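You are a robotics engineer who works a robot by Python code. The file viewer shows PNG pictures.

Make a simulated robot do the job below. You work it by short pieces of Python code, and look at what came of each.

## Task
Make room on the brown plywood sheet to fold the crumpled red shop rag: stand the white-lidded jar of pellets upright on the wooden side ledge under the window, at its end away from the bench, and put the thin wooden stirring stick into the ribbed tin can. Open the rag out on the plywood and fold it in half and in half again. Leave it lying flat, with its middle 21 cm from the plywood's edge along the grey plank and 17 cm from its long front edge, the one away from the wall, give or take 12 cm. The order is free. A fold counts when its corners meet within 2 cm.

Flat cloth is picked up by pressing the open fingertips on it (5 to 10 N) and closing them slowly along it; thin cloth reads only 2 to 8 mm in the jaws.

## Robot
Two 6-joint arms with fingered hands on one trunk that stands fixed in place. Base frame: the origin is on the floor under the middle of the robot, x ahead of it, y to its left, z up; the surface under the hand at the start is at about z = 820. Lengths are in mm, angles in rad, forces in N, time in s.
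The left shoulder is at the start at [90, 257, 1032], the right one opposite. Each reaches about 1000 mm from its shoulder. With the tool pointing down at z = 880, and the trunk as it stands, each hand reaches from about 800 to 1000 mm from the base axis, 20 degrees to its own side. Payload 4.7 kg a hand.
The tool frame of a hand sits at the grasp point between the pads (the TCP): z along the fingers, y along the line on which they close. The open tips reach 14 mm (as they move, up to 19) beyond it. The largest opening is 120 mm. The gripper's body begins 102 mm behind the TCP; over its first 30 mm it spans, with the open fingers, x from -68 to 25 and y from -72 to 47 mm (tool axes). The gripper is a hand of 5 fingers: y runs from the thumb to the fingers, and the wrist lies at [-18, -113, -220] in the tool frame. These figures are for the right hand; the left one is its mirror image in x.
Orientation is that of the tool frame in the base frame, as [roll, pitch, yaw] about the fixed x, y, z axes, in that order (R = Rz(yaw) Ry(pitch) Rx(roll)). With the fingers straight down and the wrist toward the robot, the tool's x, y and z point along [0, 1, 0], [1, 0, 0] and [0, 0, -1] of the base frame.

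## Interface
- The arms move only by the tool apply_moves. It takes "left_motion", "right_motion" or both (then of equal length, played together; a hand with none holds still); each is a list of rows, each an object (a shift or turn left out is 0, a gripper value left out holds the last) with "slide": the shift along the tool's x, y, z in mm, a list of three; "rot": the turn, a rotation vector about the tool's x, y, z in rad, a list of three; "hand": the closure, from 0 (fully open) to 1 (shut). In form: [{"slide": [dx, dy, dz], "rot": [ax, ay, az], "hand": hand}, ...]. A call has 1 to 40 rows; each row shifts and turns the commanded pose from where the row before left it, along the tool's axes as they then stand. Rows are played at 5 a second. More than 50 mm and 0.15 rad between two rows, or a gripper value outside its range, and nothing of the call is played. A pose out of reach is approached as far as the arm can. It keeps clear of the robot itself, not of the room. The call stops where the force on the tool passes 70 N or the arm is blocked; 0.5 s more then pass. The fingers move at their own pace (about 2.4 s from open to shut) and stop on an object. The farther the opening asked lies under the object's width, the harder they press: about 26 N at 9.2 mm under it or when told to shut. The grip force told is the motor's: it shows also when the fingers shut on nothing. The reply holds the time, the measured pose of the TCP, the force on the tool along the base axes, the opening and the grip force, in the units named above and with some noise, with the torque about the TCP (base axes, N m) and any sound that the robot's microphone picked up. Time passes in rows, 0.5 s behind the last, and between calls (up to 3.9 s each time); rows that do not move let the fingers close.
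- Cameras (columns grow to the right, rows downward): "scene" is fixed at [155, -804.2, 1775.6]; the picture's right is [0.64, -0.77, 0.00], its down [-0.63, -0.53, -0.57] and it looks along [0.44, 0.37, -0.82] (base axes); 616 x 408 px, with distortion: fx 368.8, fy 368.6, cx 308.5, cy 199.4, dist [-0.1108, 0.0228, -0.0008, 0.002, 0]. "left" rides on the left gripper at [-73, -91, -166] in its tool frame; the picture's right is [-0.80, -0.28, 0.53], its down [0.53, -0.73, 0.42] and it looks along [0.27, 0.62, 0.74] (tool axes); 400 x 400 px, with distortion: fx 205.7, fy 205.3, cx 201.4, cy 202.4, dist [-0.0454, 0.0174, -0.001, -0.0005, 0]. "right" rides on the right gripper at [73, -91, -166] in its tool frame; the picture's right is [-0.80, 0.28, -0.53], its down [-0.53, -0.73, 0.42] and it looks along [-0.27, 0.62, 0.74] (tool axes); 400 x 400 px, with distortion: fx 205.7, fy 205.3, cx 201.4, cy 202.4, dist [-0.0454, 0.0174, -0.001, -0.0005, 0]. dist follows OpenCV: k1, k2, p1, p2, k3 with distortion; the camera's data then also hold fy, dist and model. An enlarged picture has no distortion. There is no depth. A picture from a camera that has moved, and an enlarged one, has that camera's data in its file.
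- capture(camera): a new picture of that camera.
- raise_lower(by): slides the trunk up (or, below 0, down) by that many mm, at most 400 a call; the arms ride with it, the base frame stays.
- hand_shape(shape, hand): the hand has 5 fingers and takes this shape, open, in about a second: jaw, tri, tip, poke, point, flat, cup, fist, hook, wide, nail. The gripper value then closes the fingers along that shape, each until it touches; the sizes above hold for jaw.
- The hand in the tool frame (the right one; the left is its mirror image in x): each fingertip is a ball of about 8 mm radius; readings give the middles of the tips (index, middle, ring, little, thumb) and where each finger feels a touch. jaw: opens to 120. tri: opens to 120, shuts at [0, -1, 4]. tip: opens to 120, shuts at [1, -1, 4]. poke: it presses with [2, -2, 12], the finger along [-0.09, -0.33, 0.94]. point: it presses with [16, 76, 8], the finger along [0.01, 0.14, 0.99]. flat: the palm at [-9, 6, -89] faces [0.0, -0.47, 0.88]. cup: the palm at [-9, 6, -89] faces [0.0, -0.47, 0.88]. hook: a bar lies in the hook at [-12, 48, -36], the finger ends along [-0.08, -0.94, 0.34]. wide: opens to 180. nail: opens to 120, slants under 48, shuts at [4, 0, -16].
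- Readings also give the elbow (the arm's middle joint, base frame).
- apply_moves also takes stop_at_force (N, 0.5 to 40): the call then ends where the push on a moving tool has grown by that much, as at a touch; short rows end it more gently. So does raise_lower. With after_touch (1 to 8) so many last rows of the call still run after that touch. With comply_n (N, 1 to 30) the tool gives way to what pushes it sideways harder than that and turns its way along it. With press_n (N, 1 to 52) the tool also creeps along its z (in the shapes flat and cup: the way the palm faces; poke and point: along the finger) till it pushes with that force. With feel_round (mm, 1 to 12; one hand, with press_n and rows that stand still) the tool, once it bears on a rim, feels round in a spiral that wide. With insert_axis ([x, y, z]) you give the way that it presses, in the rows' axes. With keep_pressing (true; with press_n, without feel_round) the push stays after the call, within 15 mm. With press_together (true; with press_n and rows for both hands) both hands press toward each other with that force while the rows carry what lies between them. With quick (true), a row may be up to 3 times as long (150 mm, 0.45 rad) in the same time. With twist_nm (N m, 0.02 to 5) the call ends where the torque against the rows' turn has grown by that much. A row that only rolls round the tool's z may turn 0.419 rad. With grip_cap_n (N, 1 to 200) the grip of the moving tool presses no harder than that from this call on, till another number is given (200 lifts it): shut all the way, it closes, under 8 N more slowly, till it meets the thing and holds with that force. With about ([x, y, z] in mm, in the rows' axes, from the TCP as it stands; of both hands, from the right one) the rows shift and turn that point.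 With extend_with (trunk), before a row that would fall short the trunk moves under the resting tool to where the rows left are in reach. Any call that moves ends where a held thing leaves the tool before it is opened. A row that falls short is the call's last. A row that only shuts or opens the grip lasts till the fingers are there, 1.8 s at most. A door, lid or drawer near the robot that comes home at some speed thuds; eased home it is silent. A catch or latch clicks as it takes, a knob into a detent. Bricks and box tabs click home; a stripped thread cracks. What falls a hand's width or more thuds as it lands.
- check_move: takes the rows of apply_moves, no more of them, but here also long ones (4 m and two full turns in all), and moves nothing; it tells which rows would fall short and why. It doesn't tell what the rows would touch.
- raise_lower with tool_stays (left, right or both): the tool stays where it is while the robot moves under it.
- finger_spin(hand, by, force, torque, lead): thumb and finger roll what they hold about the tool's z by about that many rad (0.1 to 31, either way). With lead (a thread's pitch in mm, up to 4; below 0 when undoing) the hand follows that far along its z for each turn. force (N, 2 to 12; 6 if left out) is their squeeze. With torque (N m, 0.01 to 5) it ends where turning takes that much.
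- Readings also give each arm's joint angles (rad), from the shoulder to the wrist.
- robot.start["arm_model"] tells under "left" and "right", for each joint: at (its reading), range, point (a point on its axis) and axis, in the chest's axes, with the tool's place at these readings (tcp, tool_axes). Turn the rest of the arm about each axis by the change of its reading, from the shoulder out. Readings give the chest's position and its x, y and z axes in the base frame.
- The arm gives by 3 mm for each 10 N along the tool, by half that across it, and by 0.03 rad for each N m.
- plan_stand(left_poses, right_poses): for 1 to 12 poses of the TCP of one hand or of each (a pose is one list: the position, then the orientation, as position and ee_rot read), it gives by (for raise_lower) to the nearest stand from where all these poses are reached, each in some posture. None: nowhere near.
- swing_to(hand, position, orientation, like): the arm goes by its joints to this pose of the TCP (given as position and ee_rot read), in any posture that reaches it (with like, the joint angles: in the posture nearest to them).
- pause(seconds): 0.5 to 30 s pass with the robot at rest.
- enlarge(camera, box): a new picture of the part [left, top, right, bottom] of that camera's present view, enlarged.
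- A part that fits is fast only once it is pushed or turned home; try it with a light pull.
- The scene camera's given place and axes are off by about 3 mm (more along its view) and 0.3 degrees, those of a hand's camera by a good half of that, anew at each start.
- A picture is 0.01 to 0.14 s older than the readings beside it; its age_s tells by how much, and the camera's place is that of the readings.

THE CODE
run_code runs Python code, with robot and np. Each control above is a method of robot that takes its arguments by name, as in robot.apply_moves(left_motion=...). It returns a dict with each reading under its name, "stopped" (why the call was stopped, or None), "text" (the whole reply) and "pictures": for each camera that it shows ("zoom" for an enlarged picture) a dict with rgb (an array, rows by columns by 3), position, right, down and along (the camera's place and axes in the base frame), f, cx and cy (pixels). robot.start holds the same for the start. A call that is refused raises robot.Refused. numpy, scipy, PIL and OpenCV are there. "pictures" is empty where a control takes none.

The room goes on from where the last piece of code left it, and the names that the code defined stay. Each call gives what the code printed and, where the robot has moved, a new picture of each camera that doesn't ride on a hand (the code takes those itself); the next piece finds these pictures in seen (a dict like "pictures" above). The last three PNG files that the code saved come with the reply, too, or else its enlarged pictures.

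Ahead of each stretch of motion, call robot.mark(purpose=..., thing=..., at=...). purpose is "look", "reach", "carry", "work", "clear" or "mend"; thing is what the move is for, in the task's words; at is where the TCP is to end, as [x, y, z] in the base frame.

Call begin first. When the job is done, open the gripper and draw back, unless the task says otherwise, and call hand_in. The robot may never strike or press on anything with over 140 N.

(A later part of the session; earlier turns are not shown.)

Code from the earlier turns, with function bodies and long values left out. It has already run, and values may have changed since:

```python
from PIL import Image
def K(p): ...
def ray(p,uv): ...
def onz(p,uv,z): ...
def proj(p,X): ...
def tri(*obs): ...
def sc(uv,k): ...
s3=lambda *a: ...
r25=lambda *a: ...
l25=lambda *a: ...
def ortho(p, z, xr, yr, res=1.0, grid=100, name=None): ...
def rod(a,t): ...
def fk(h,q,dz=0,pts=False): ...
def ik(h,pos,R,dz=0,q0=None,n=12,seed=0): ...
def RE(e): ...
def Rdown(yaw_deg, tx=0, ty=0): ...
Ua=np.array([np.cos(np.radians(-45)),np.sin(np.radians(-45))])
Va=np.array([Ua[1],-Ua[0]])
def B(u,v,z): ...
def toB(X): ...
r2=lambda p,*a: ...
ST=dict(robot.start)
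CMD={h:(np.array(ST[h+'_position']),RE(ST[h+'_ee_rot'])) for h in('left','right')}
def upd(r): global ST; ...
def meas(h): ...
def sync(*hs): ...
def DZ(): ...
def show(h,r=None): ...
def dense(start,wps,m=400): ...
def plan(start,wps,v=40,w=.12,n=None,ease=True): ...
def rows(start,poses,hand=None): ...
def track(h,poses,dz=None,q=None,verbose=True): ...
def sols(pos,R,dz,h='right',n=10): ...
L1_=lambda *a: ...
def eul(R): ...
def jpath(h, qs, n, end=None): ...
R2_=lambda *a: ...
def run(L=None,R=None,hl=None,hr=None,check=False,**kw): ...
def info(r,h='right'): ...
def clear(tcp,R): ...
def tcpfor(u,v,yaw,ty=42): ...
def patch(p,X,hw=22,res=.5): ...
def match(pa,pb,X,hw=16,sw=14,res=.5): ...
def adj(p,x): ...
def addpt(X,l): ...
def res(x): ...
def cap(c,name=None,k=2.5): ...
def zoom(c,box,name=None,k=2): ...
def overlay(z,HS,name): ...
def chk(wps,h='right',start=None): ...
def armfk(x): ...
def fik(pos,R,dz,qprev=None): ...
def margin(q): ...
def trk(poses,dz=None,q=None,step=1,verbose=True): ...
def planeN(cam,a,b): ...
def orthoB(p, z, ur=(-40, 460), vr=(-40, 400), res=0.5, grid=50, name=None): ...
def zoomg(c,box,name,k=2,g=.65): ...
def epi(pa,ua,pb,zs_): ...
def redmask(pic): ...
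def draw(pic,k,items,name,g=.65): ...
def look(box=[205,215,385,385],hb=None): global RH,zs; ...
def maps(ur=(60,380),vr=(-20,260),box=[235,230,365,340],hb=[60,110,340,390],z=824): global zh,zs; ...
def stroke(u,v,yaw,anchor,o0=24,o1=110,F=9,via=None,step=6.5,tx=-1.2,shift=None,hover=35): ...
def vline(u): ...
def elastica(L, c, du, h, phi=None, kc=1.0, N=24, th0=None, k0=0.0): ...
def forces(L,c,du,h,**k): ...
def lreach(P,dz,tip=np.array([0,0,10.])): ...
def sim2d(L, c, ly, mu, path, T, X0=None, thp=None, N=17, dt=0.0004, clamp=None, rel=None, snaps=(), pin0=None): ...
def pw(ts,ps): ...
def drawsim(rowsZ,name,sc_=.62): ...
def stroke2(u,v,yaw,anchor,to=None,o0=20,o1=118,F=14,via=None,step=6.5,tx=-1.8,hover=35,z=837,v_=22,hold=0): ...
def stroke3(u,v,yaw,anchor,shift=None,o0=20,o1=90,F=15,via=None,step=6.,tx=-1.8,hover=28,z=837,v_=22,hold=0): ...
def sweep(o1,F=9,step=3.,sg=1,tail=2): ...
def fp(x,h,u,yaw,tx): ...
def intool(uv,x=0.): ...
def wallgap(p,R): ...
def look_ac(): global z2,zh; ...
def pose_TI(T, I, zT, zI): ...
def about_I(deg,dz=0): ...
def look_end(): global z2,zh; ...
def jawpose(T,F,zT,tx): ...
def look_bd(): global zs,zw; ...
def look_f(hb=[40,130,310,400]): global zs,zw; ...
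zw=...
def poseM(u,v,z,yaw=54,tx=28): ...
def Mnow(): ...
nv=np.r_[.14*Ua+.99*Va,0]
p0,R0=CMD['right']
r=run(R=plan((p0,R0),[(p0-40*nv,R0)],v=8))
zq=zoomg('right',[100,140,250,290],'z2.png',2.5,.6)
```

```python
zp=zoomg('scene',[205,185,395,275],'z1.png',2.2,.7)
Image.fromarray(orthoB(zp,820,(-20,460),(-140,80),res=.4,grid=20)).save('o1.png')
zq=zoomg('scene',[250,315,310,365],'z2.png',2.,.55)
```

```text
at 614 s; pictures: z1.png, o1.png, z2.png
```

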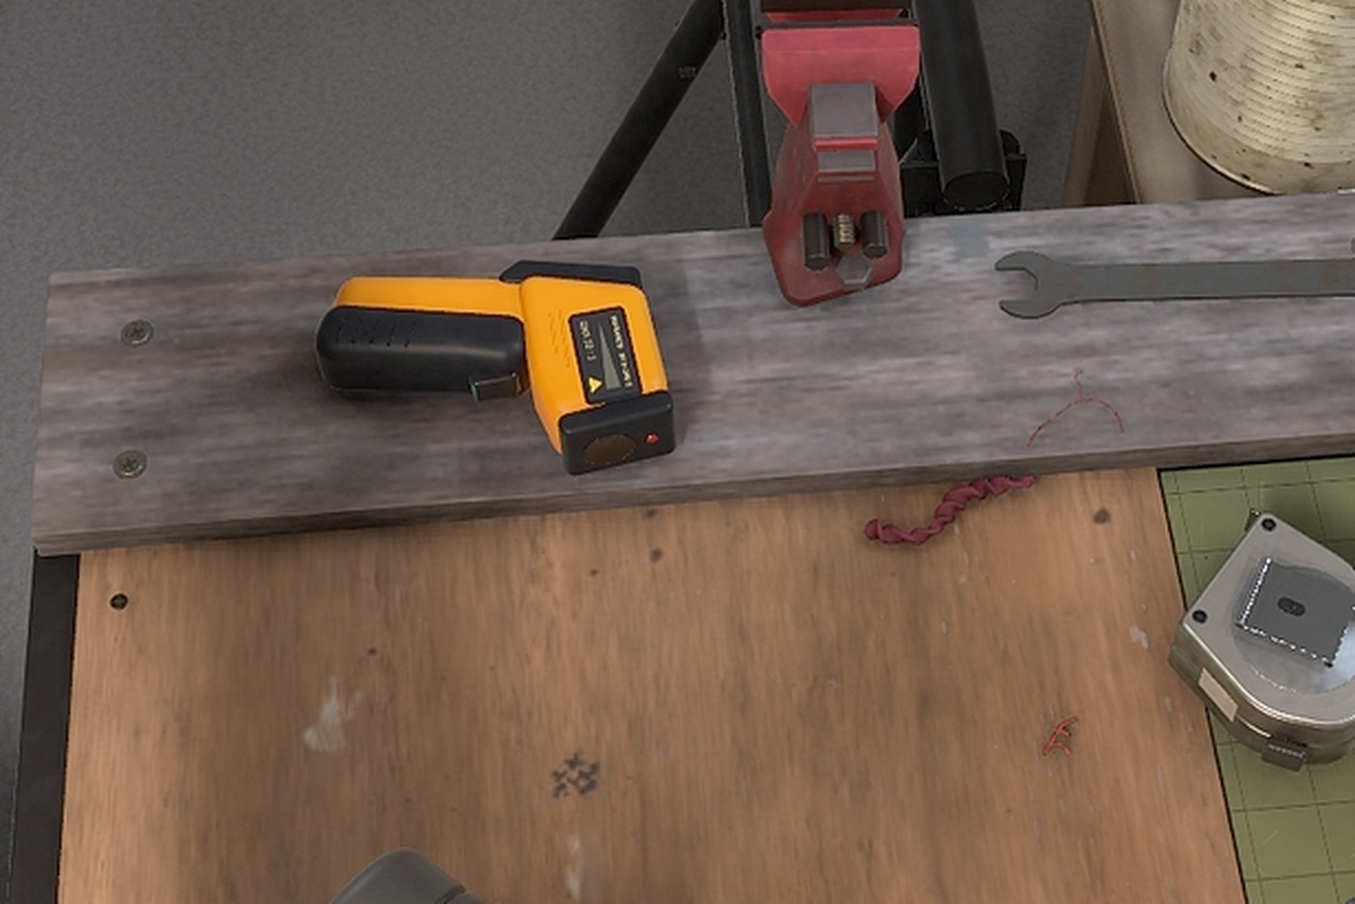

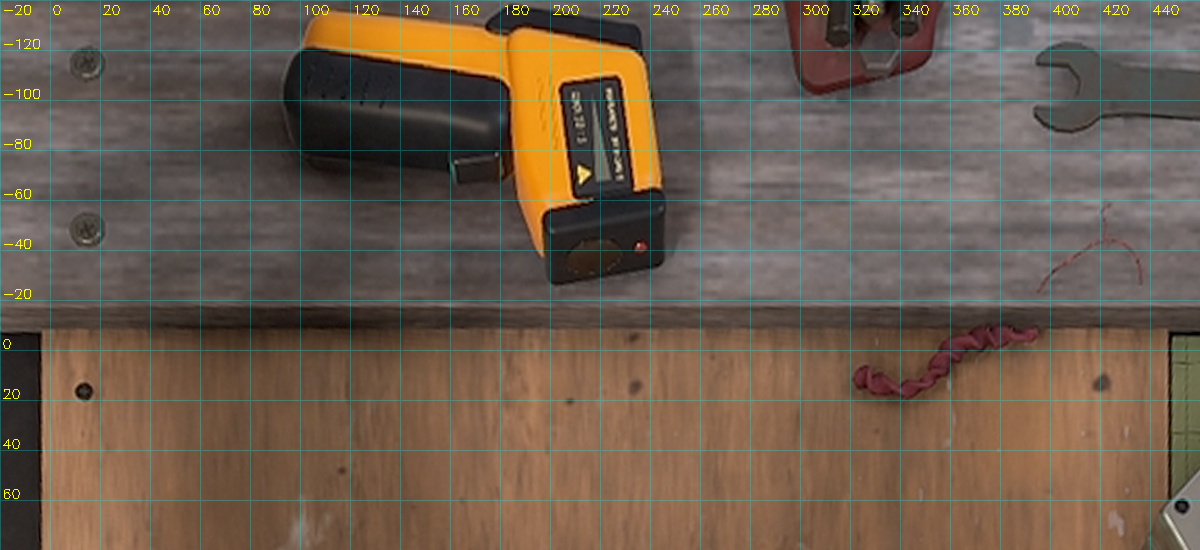

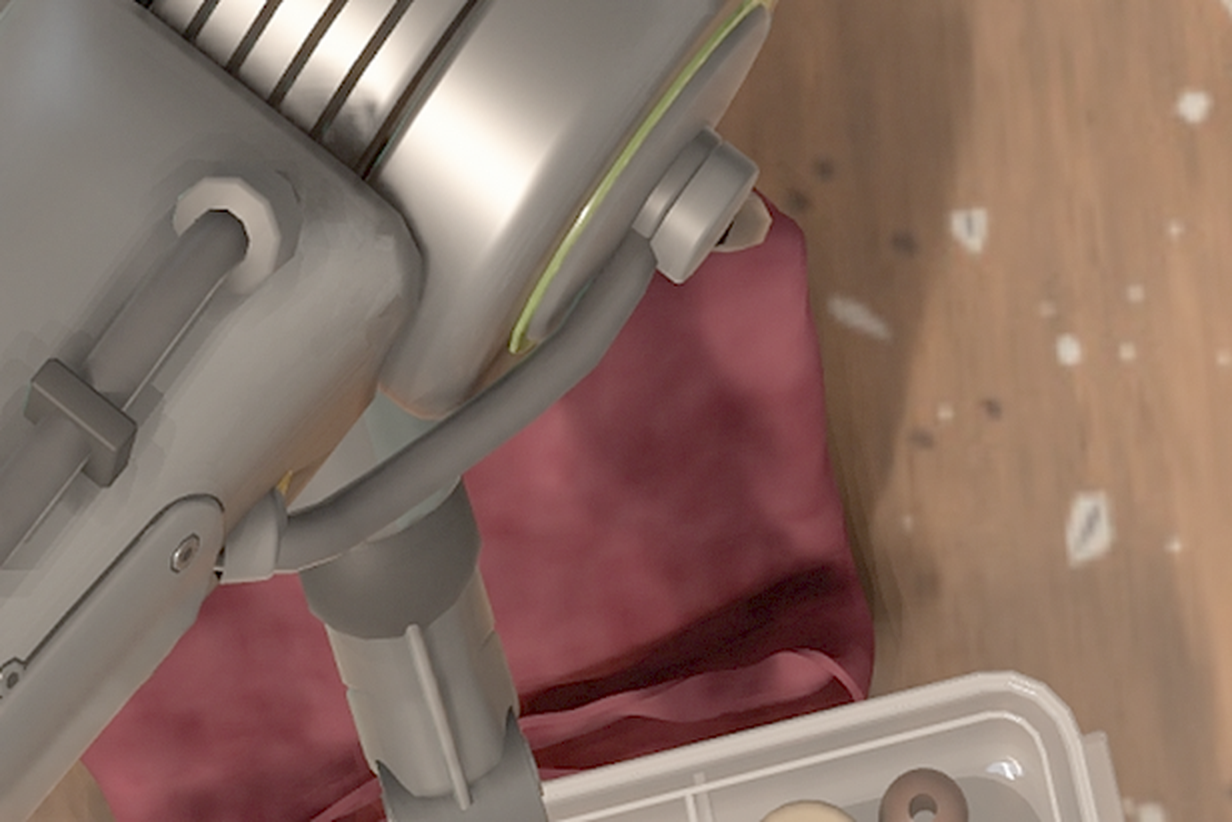

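```python
(pb,Rb),oo=jawpose((146,314),(142,289),833.5,-0.7)
robot.mark(purpose='mend',thing='red shop rag',at=[float(x) for x in B(135,240,836)])
print(oo,wallgap(pb,Rb))
p0,R0=CMD['right']
path=plan((p0,R0),[(p0-8*nv+[0,0,45],R0),(pb+[0,0,62],Rb)],n=12)
if run(R=path,check=True):
    r=run(R=path,hr=[None]*2+[1-oo/120]*10);sync('right')
    zq=zoomg('right',[60,160,290,390],'z2.png',2.5,.6)
    zs=zoomg('scene',[215,275,335,385],'z1.png',2.,.6)
    Image.fromarray(np.hstack([orthoB(p,828,(20,240),(160,380),res=.35,grid=20) for p in (zq,zs)])).save('o1.png')
```

```text
8.317977802344327 12.727781121109745
every row is in reach
EXTRA {"right joints allow a turn about the tool's z of": [0.524, -1.571]}
right pos [ 253.5 -583.6  900.1] B [142.2 301.3 900.1] cmd-meas [ 1.4 -1.3 -0.9] rot err 0.005 F [-1.1, 0.2, -0.1] open 8.1 grip 0.0 q [-0.6, 1.13, 0.0, 1.71, 1.88, -0.83, -1.46] dz 441 stopped None
at 619 s; pictures: scene, z2.png, z1.png, o1.png
```

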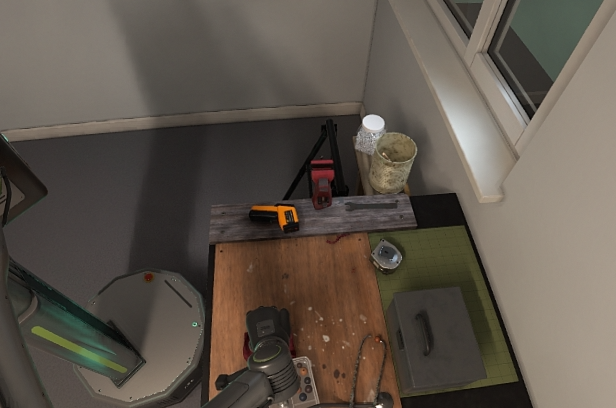

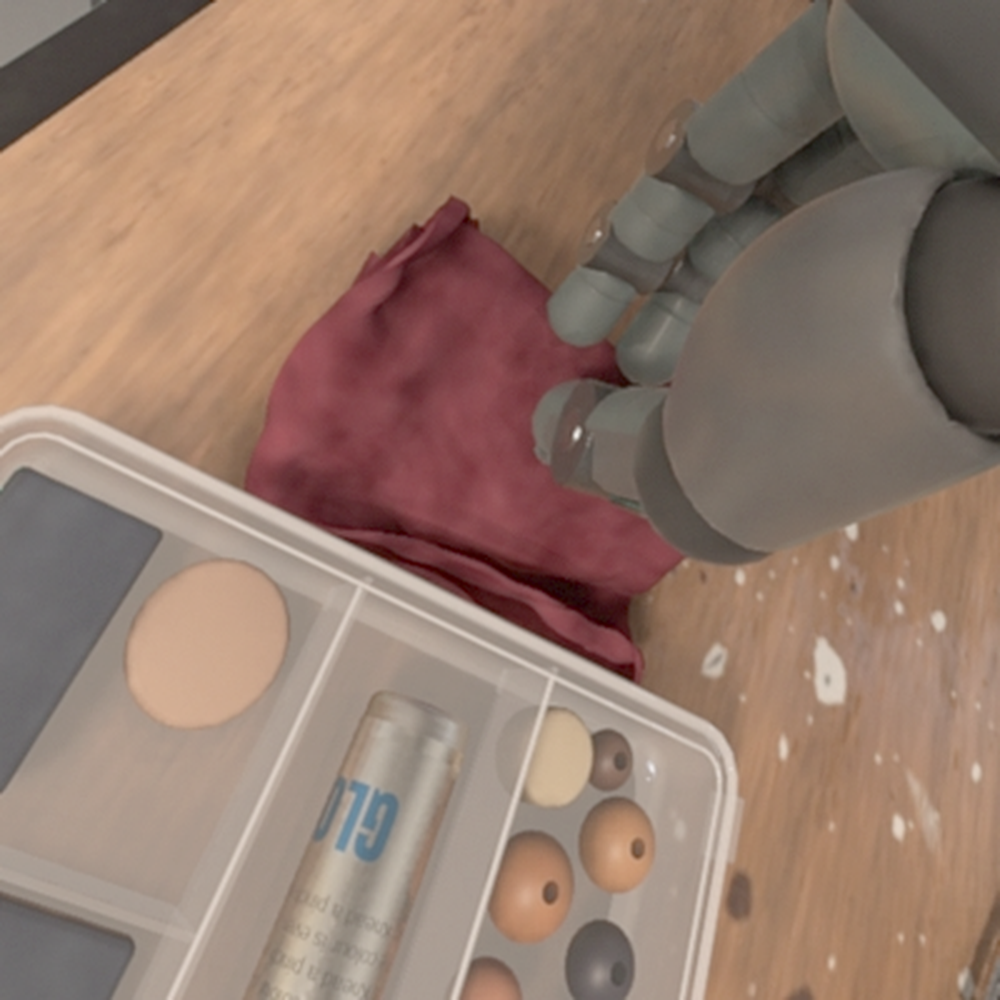

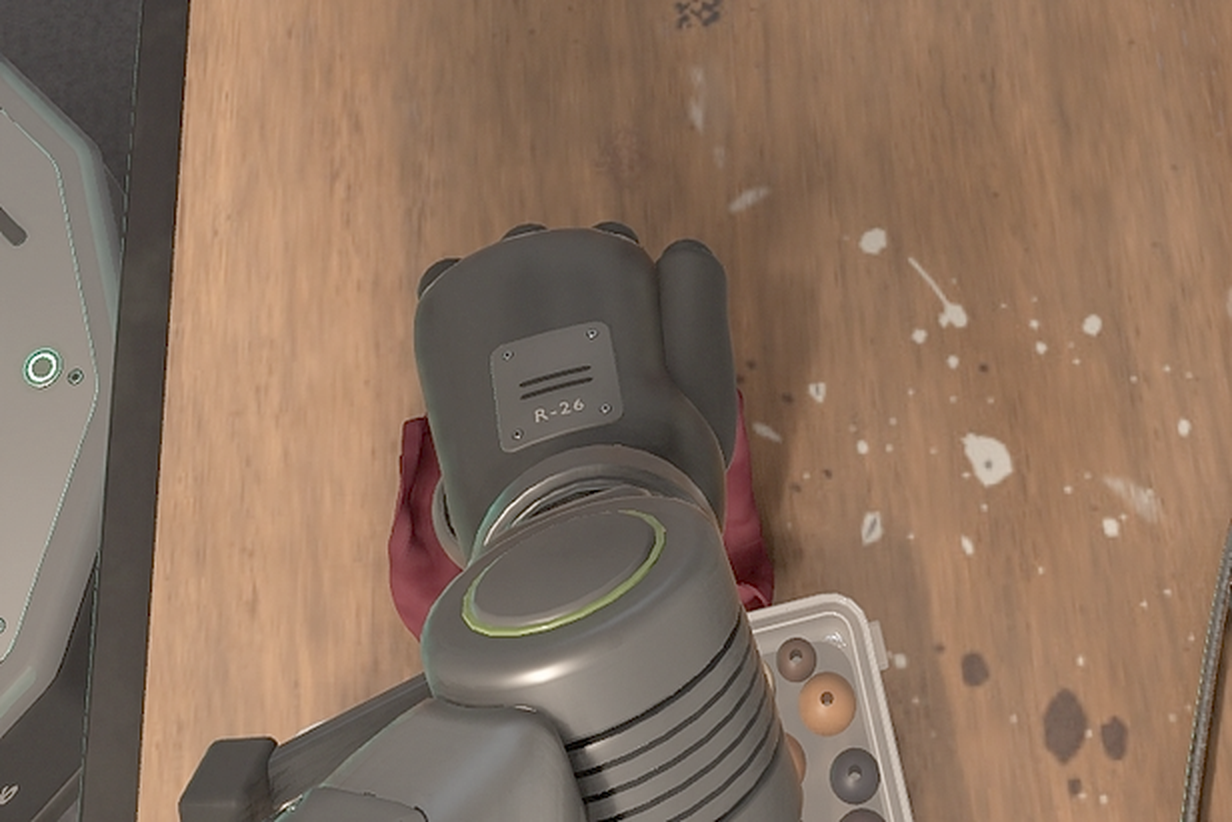

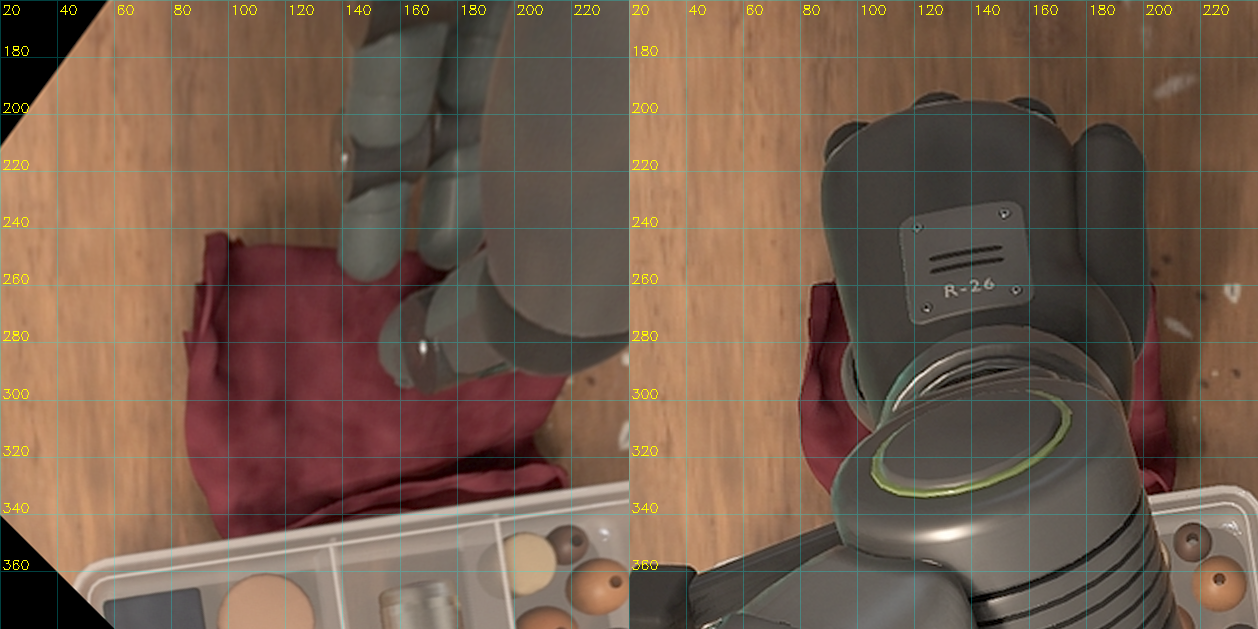

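```python
tT=np.array([0.2,-69.3,2.5])
def poseT(u,v,z,yaw,tx):
    R=Rdown(yaw,tx=tx);return (B(u,v,z)-R@tT,R)
path=plan(CMD['right'],[poseT(149,315,893,54,-2)],n=12)
r=run(R=path,hr=0.0)
r=run(R=plan(CMD['right'],[poseT(149,315.5,832.5,54,-2)],v=12),stop_at_force=6);info(r)
zq=zoomg('right',[20,110,310,400],'z2.png',2.5,.6)
p,Rm=meas('right');print(toB(p+Rm@np.array(ST['right_fingertips'][4])))
```

```text
EXTRA {"right joints allow a turn about the tool's z of": [2.793, -1.571]}
right pos [ 288.4 -541.7  896.9] B [137.2 247.  896.9] cmd-meas [ 1.  -0.6  1. ] rot err 0.003 F [0.8, 0.3, -0.5] open 116.0 grip 0.0 q [-0.52, 1.05, 0.0, 1.78, 1.72, -0.86, -1.3] dz 441 stopped None
EXTRA {"right joints allow a turn about the tool's z of": [2.967, -1.571]}
right pos [ 288.6 -542.7  838.1] B [138.1 247.6 838.1] cmd-meas [ 0.5  0.1 -0.7] rot err 0.003 F [-0.5, 0.7, 0.3] open 116.0 grip 0.2 q [-0.44, 0.9, 0.0, 1.63, 1.64, -0.93, -1.41] dz 441 stopped None
['right_ft_torque: [-0.03, 0.06, -0.04]', 'right_fingertips: [[7.4, 66.7, 5.0], [-12.8, 69.2, 5.7], [-33.1, 69.2, 1.3], [-50.8, 66.6, -22.0], [0.7, -68.6, 3.3]]']
[147.9 315.3 832.4]
at 625 s; pictures: scene, z2.png
```

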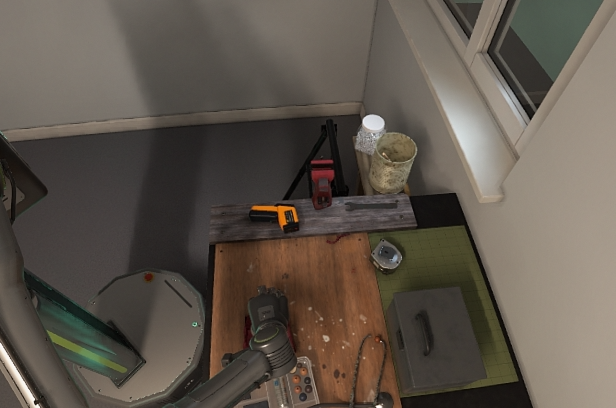

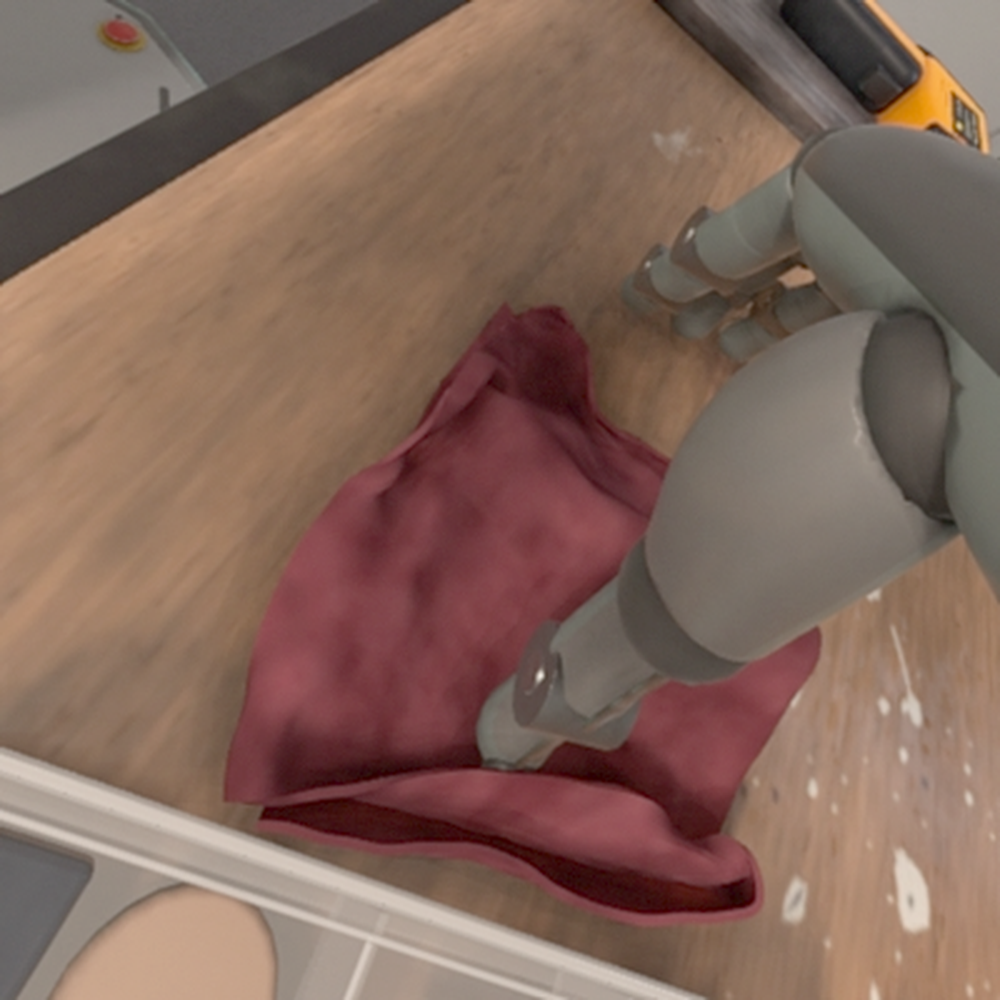

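```python
p0,R0=CMD['right'];p1,R1=poseT(92,163,832.5,45,-2);p1[2]=p0[2]
ps=[(p0,R0)]*3+plan((p0,R0),[(p1,R1)],v=11)
if run(R=ps,check=True):
    r=run(R=ps,press_n=5,grip_cap_n=1);info(r)
    def look_p(hb=[20,110,310,400],z=828):
        global zw,zs
        zw=zoomg('right',hb,'z3.png',2.5,.6)
        zs=zoomg('scene',[205,220,325,330],'z1.png',2.,.6)
        Image.fromarray(np.hstack([orthoB(p,z,(-10,210),(-20,240),res=.35,grid=20) for p in (zw,zs)])).save('o1.png')
    look_p()
```

```text
every row is in reach
EXTRA {"right joints allow a turn about the tool's z of": [2.793, -1.396]}
right pos [ 366.2 -401.7  832.4] B [ 93.3  93.  832.4] cmd-meas [0. 0. 0.] rot err 0.000 F [-0.4, -0.9, 3.2] open 116.1 grip 0.1 q [-0.32, 0.59, 0.0, 1.86, 1.07, -1.03, -0.87] dz 443 stopped None
['right_ft_torque: [-0.17, 0.24, 0.03]', 'right_fingertips: [[7.4, 66.7, 5.0], [-12.4, 67.5, 4.4], [-33.1, 69.2, 1.3], [-50.8, 66.6, -22.0], [-0.1, -76.1, -1.0]]']
at 629 s; pictures: scene, z3.png, z1.png, o1.png
```

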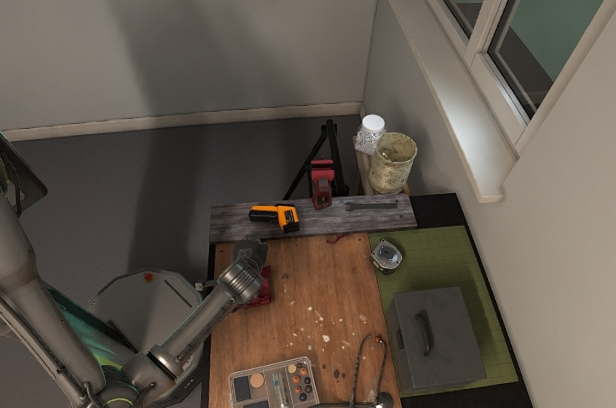

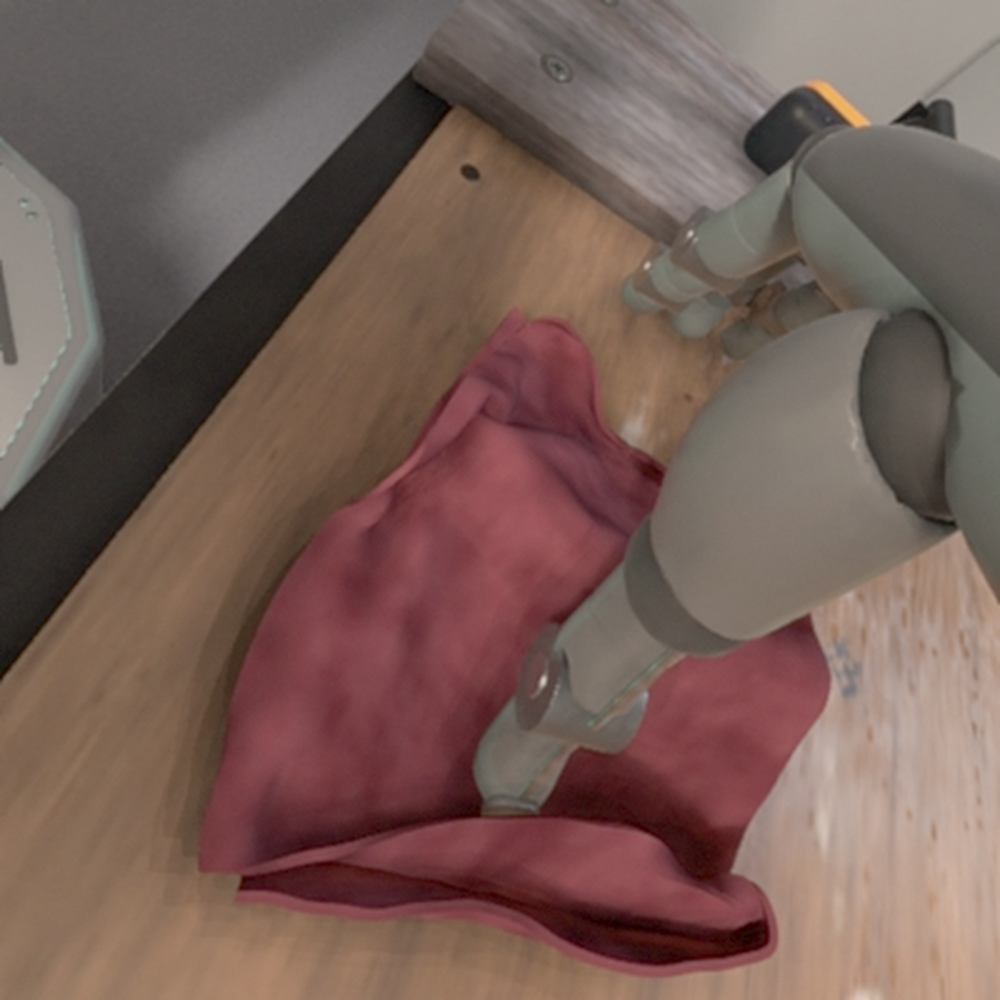

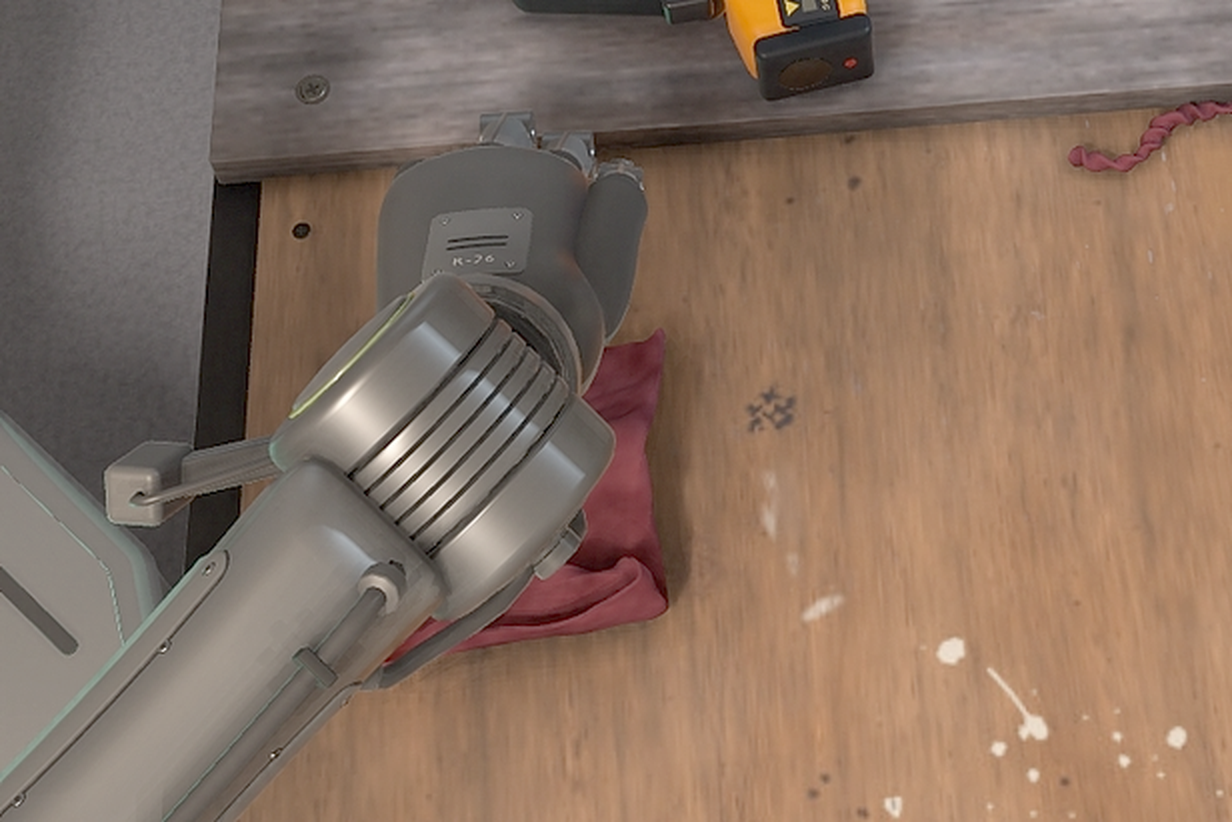

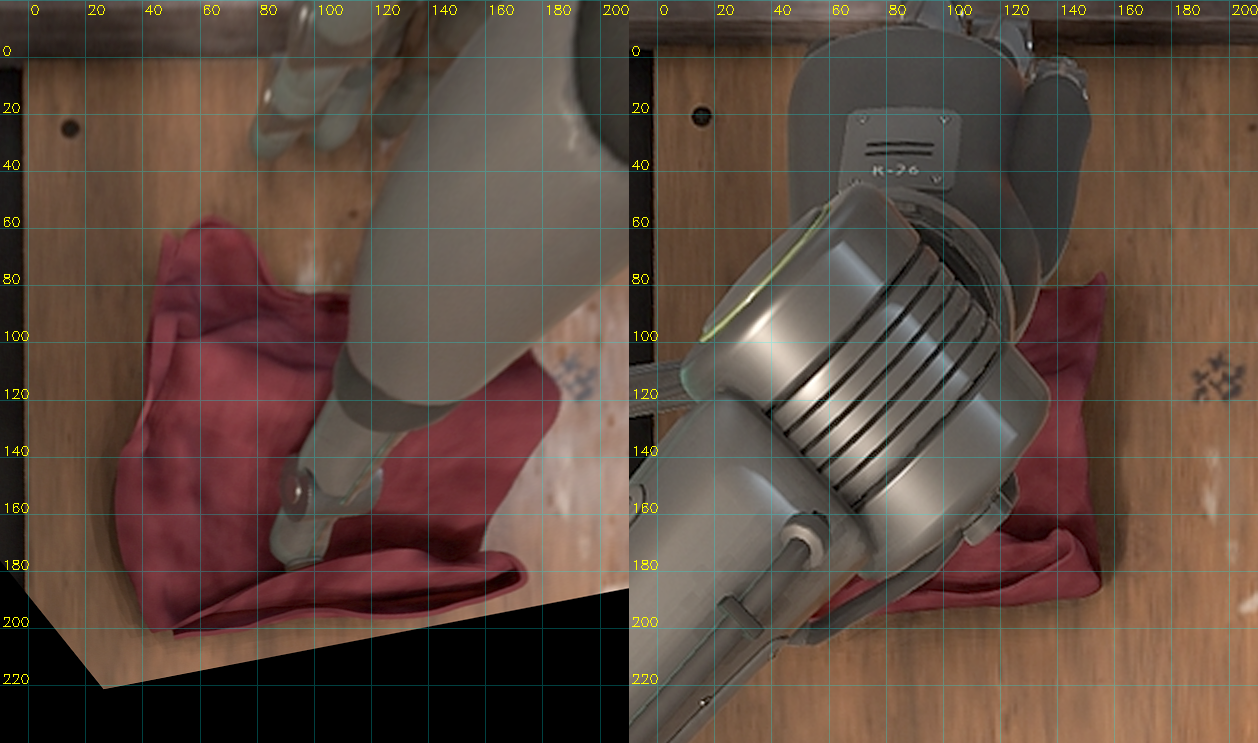

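```python
(pb,Rb),oo=jawpose((94,168),(94,143),833,-0.7)
p0,R0=CMD['right']
path=plan((p0,R0),[(p0+[0,0,52],R0),(pb+[0,0,58],Rb)],n=14)
r=run(R=path,hr=[None]*3+[1-oo/120]*11,grip_cap_n=200);sync('right')
if abs(ST['right_opening']-oo)<5:
    r=run(R=plan(CMD['right'],[(pb,Rb)],v=14))
    p0,R0=CMD['right']
    r=run(R=[(p0,R0)]*4,press_n=9,grip_cap_n=1);info(r)
    zq=zoomg('right',[20,110,310,400],'z2.png',2.5,.6)
    p0,R0=CMD['right'];yh=R0[:,1]*[1,1,0]
    r=run(R=[(p0+s*yh,R0) for s in np.r_[np.linspace(0,(120-oo)/2,12)[1:],(120-oo)/2]],hr=0.0);info(r)
    look_p();Image.open('z2.png').save('z2.png')
```

```text
EXTRA {"right joints allow a turn about the tool's z of": [2.443, -1.396]}
right pos [ 323.4 -446.8  893.3] B [ 94.9 155.1 893.3] cmd-meas [-0.6  0.4  1.4] rot err 0.013 F [-0.1, 0.2, 0.7] open 7.9 grip 0.1 q [-0.45, 0.84, 0.0, 2.0, 1.23, -0.91, -0.78] dz 443 stopped None
EXTRA {"right joints allow a turn about the tool's z of": [2.793, -1.571]}
right pos [ 323.1 -444.7  837.5] B [ 93.2 153.9 837.5] cmd-meas [-0.3 -1.7 -0.8] rot err 0.004 F [-0.4, 0.3, 0.5] open 7.6 grip 0.1 q [-0.42, 0.71, 0.0, 1.87, 1.19, -0.94, -0.92] dz 443 stopped None
EXTRA {'left_mean force': [-0.01, -0.08, -0.17], 'right_mean force': [-1.11, -0.09, 7.27], "right joints allow a turn about the tool's z of": [2.793, -1.571]}
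right pos [ 323.  -446.9  835.6] B [ 94.7 155.5 835.6] cmd-meas [0. 0. 0.] rot err 0.000 F [-0.9, -0.1, 8.5] open 7.6 grip 0.0 q [-0.41, 0.7, 0.0, 1.86, 1.19, -0.94, -0.93] dz 442 stopped None
['right_ft_torque: [0.05, -0.01, 0.0]', 'right_fingertips: [[7.2, 12.4, 5.6], [-12.9, 12.3, 4.5], [-33.2, 13.7, 1.0], [-49.5, 14.5, -13.8], [0.4, -13.3, 3.2]]']
EXTRA {"right joints allow a turn about the tool's z of": [2.793, -1.396]}
right pos [ 361.7 -406.2  834.5] B [ 93.3  99.3 834.5] cmd-meas [ 0.9 -1.1  1.1] rot err 0.000 F [-1.0, -0.2, 1.3] open 115.1 grip 0.1 q [-0.32, 0.6, 0.0, 1.87, 1.06, -1.04, -0.85] dz 442 stopped None
['right_ft_torque: [-0.04, 0.03, -0.01]', 'right_fingertips: [[6.9, 68.3, 4.5], [-13.4, 67.7, 3.8], [-33.3, 69.5, -0.2], [-50.6, 63.5, -20.4], [0.0, -68.4, 3.3]]']
at 639 s; pictures: scene, z1.png, o1.png, z2.png
```

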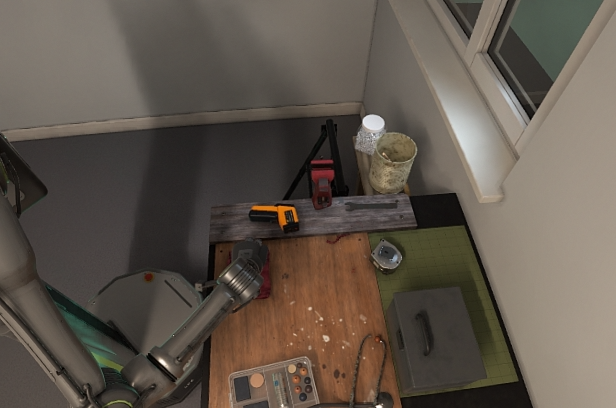

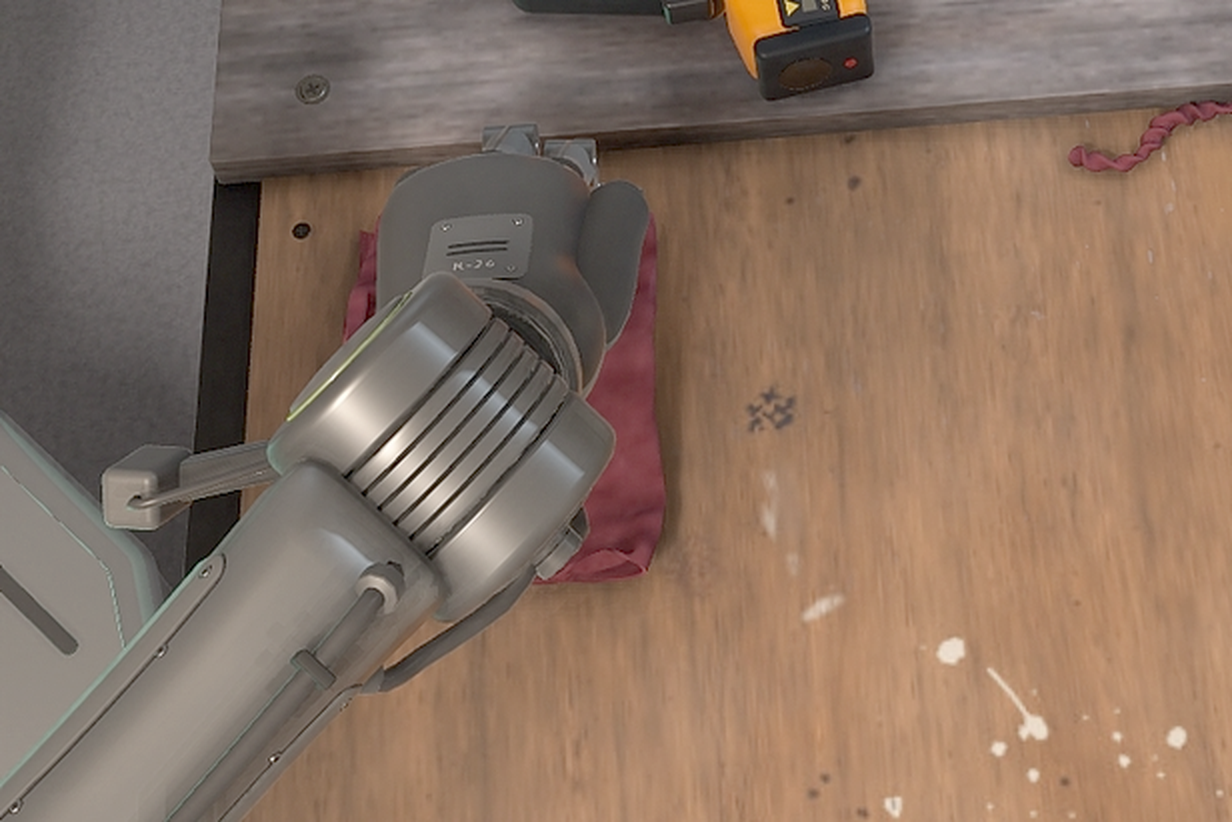

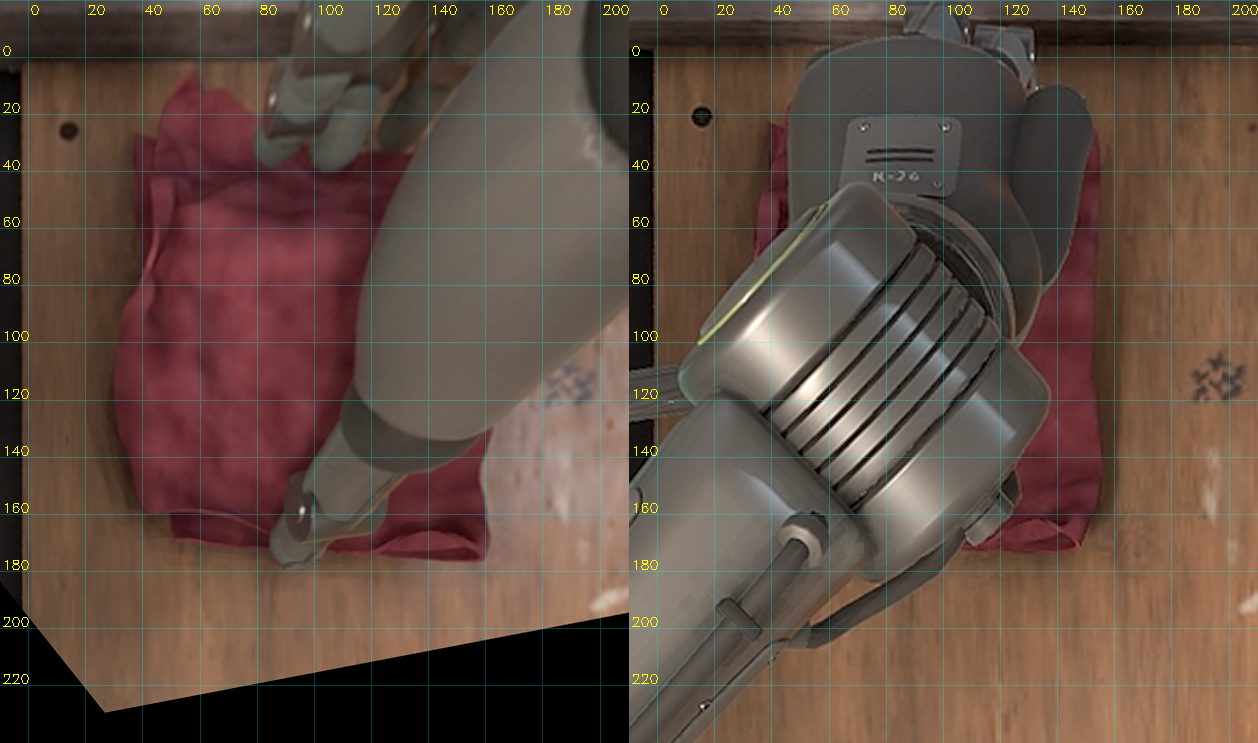

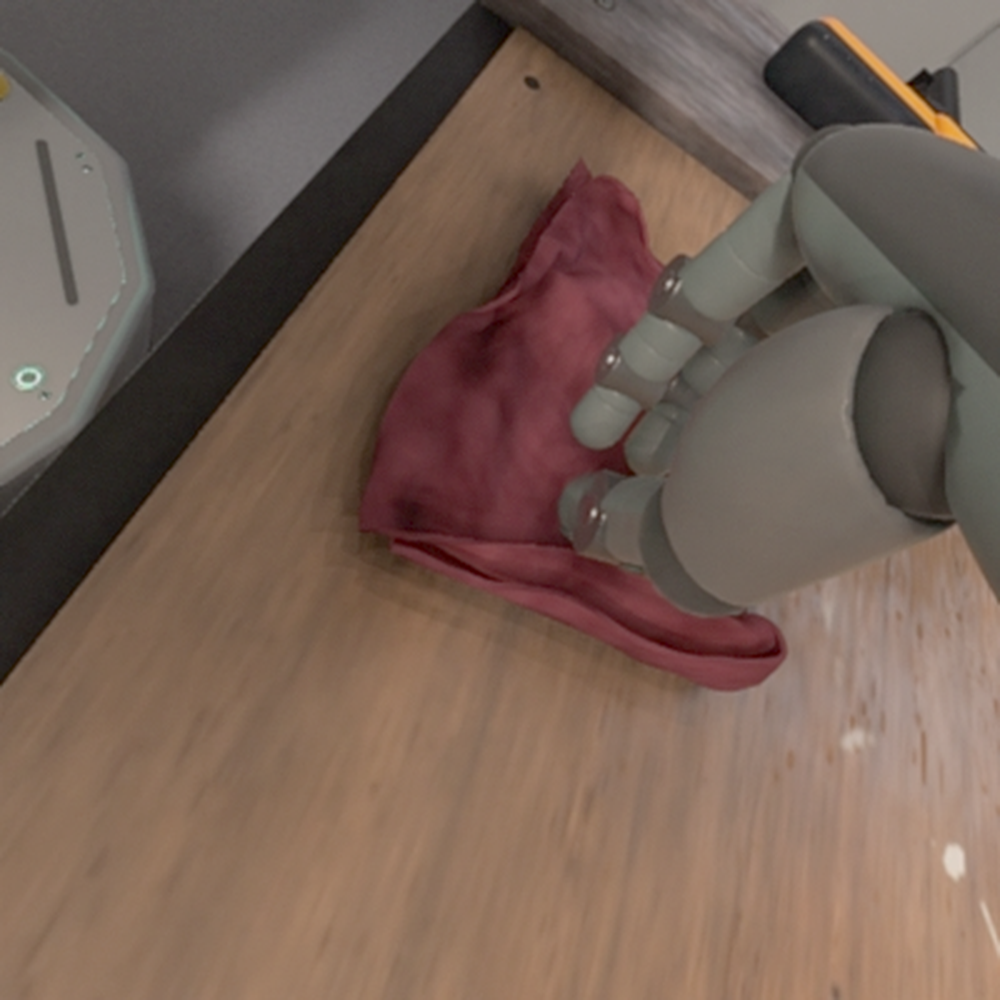

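```python
robot.mark(purpose='clear',thing='red shop rag',at=list(B(93,105,890)))
p,R=CMD['right']
r=run(R=plan(CMD['right'],[(p+[0,0,20],R),(B(93,105,890),R)],v=14),hr=0.0)
sync('right');look_p()
```

```text
EXTRA {"right joints allow a turn about the tool's z of": [2.443, -1.396]}
right pos [ 355.3 -409.7  886.4] B [ 91.2 106.3 886.4] cmd-meas [ 2.2 -0.3  3.6] rot err 0.000 F [0.7, 0.1, 0.3] open 116.0 grip 0.1 q [-0.35, 0.7, 0.0, 2.01, 1.08, -1.05, -0.71] dz 442 stopped None
at 641 s; pictures: scene, z3.png, z1.png, o1.png
```

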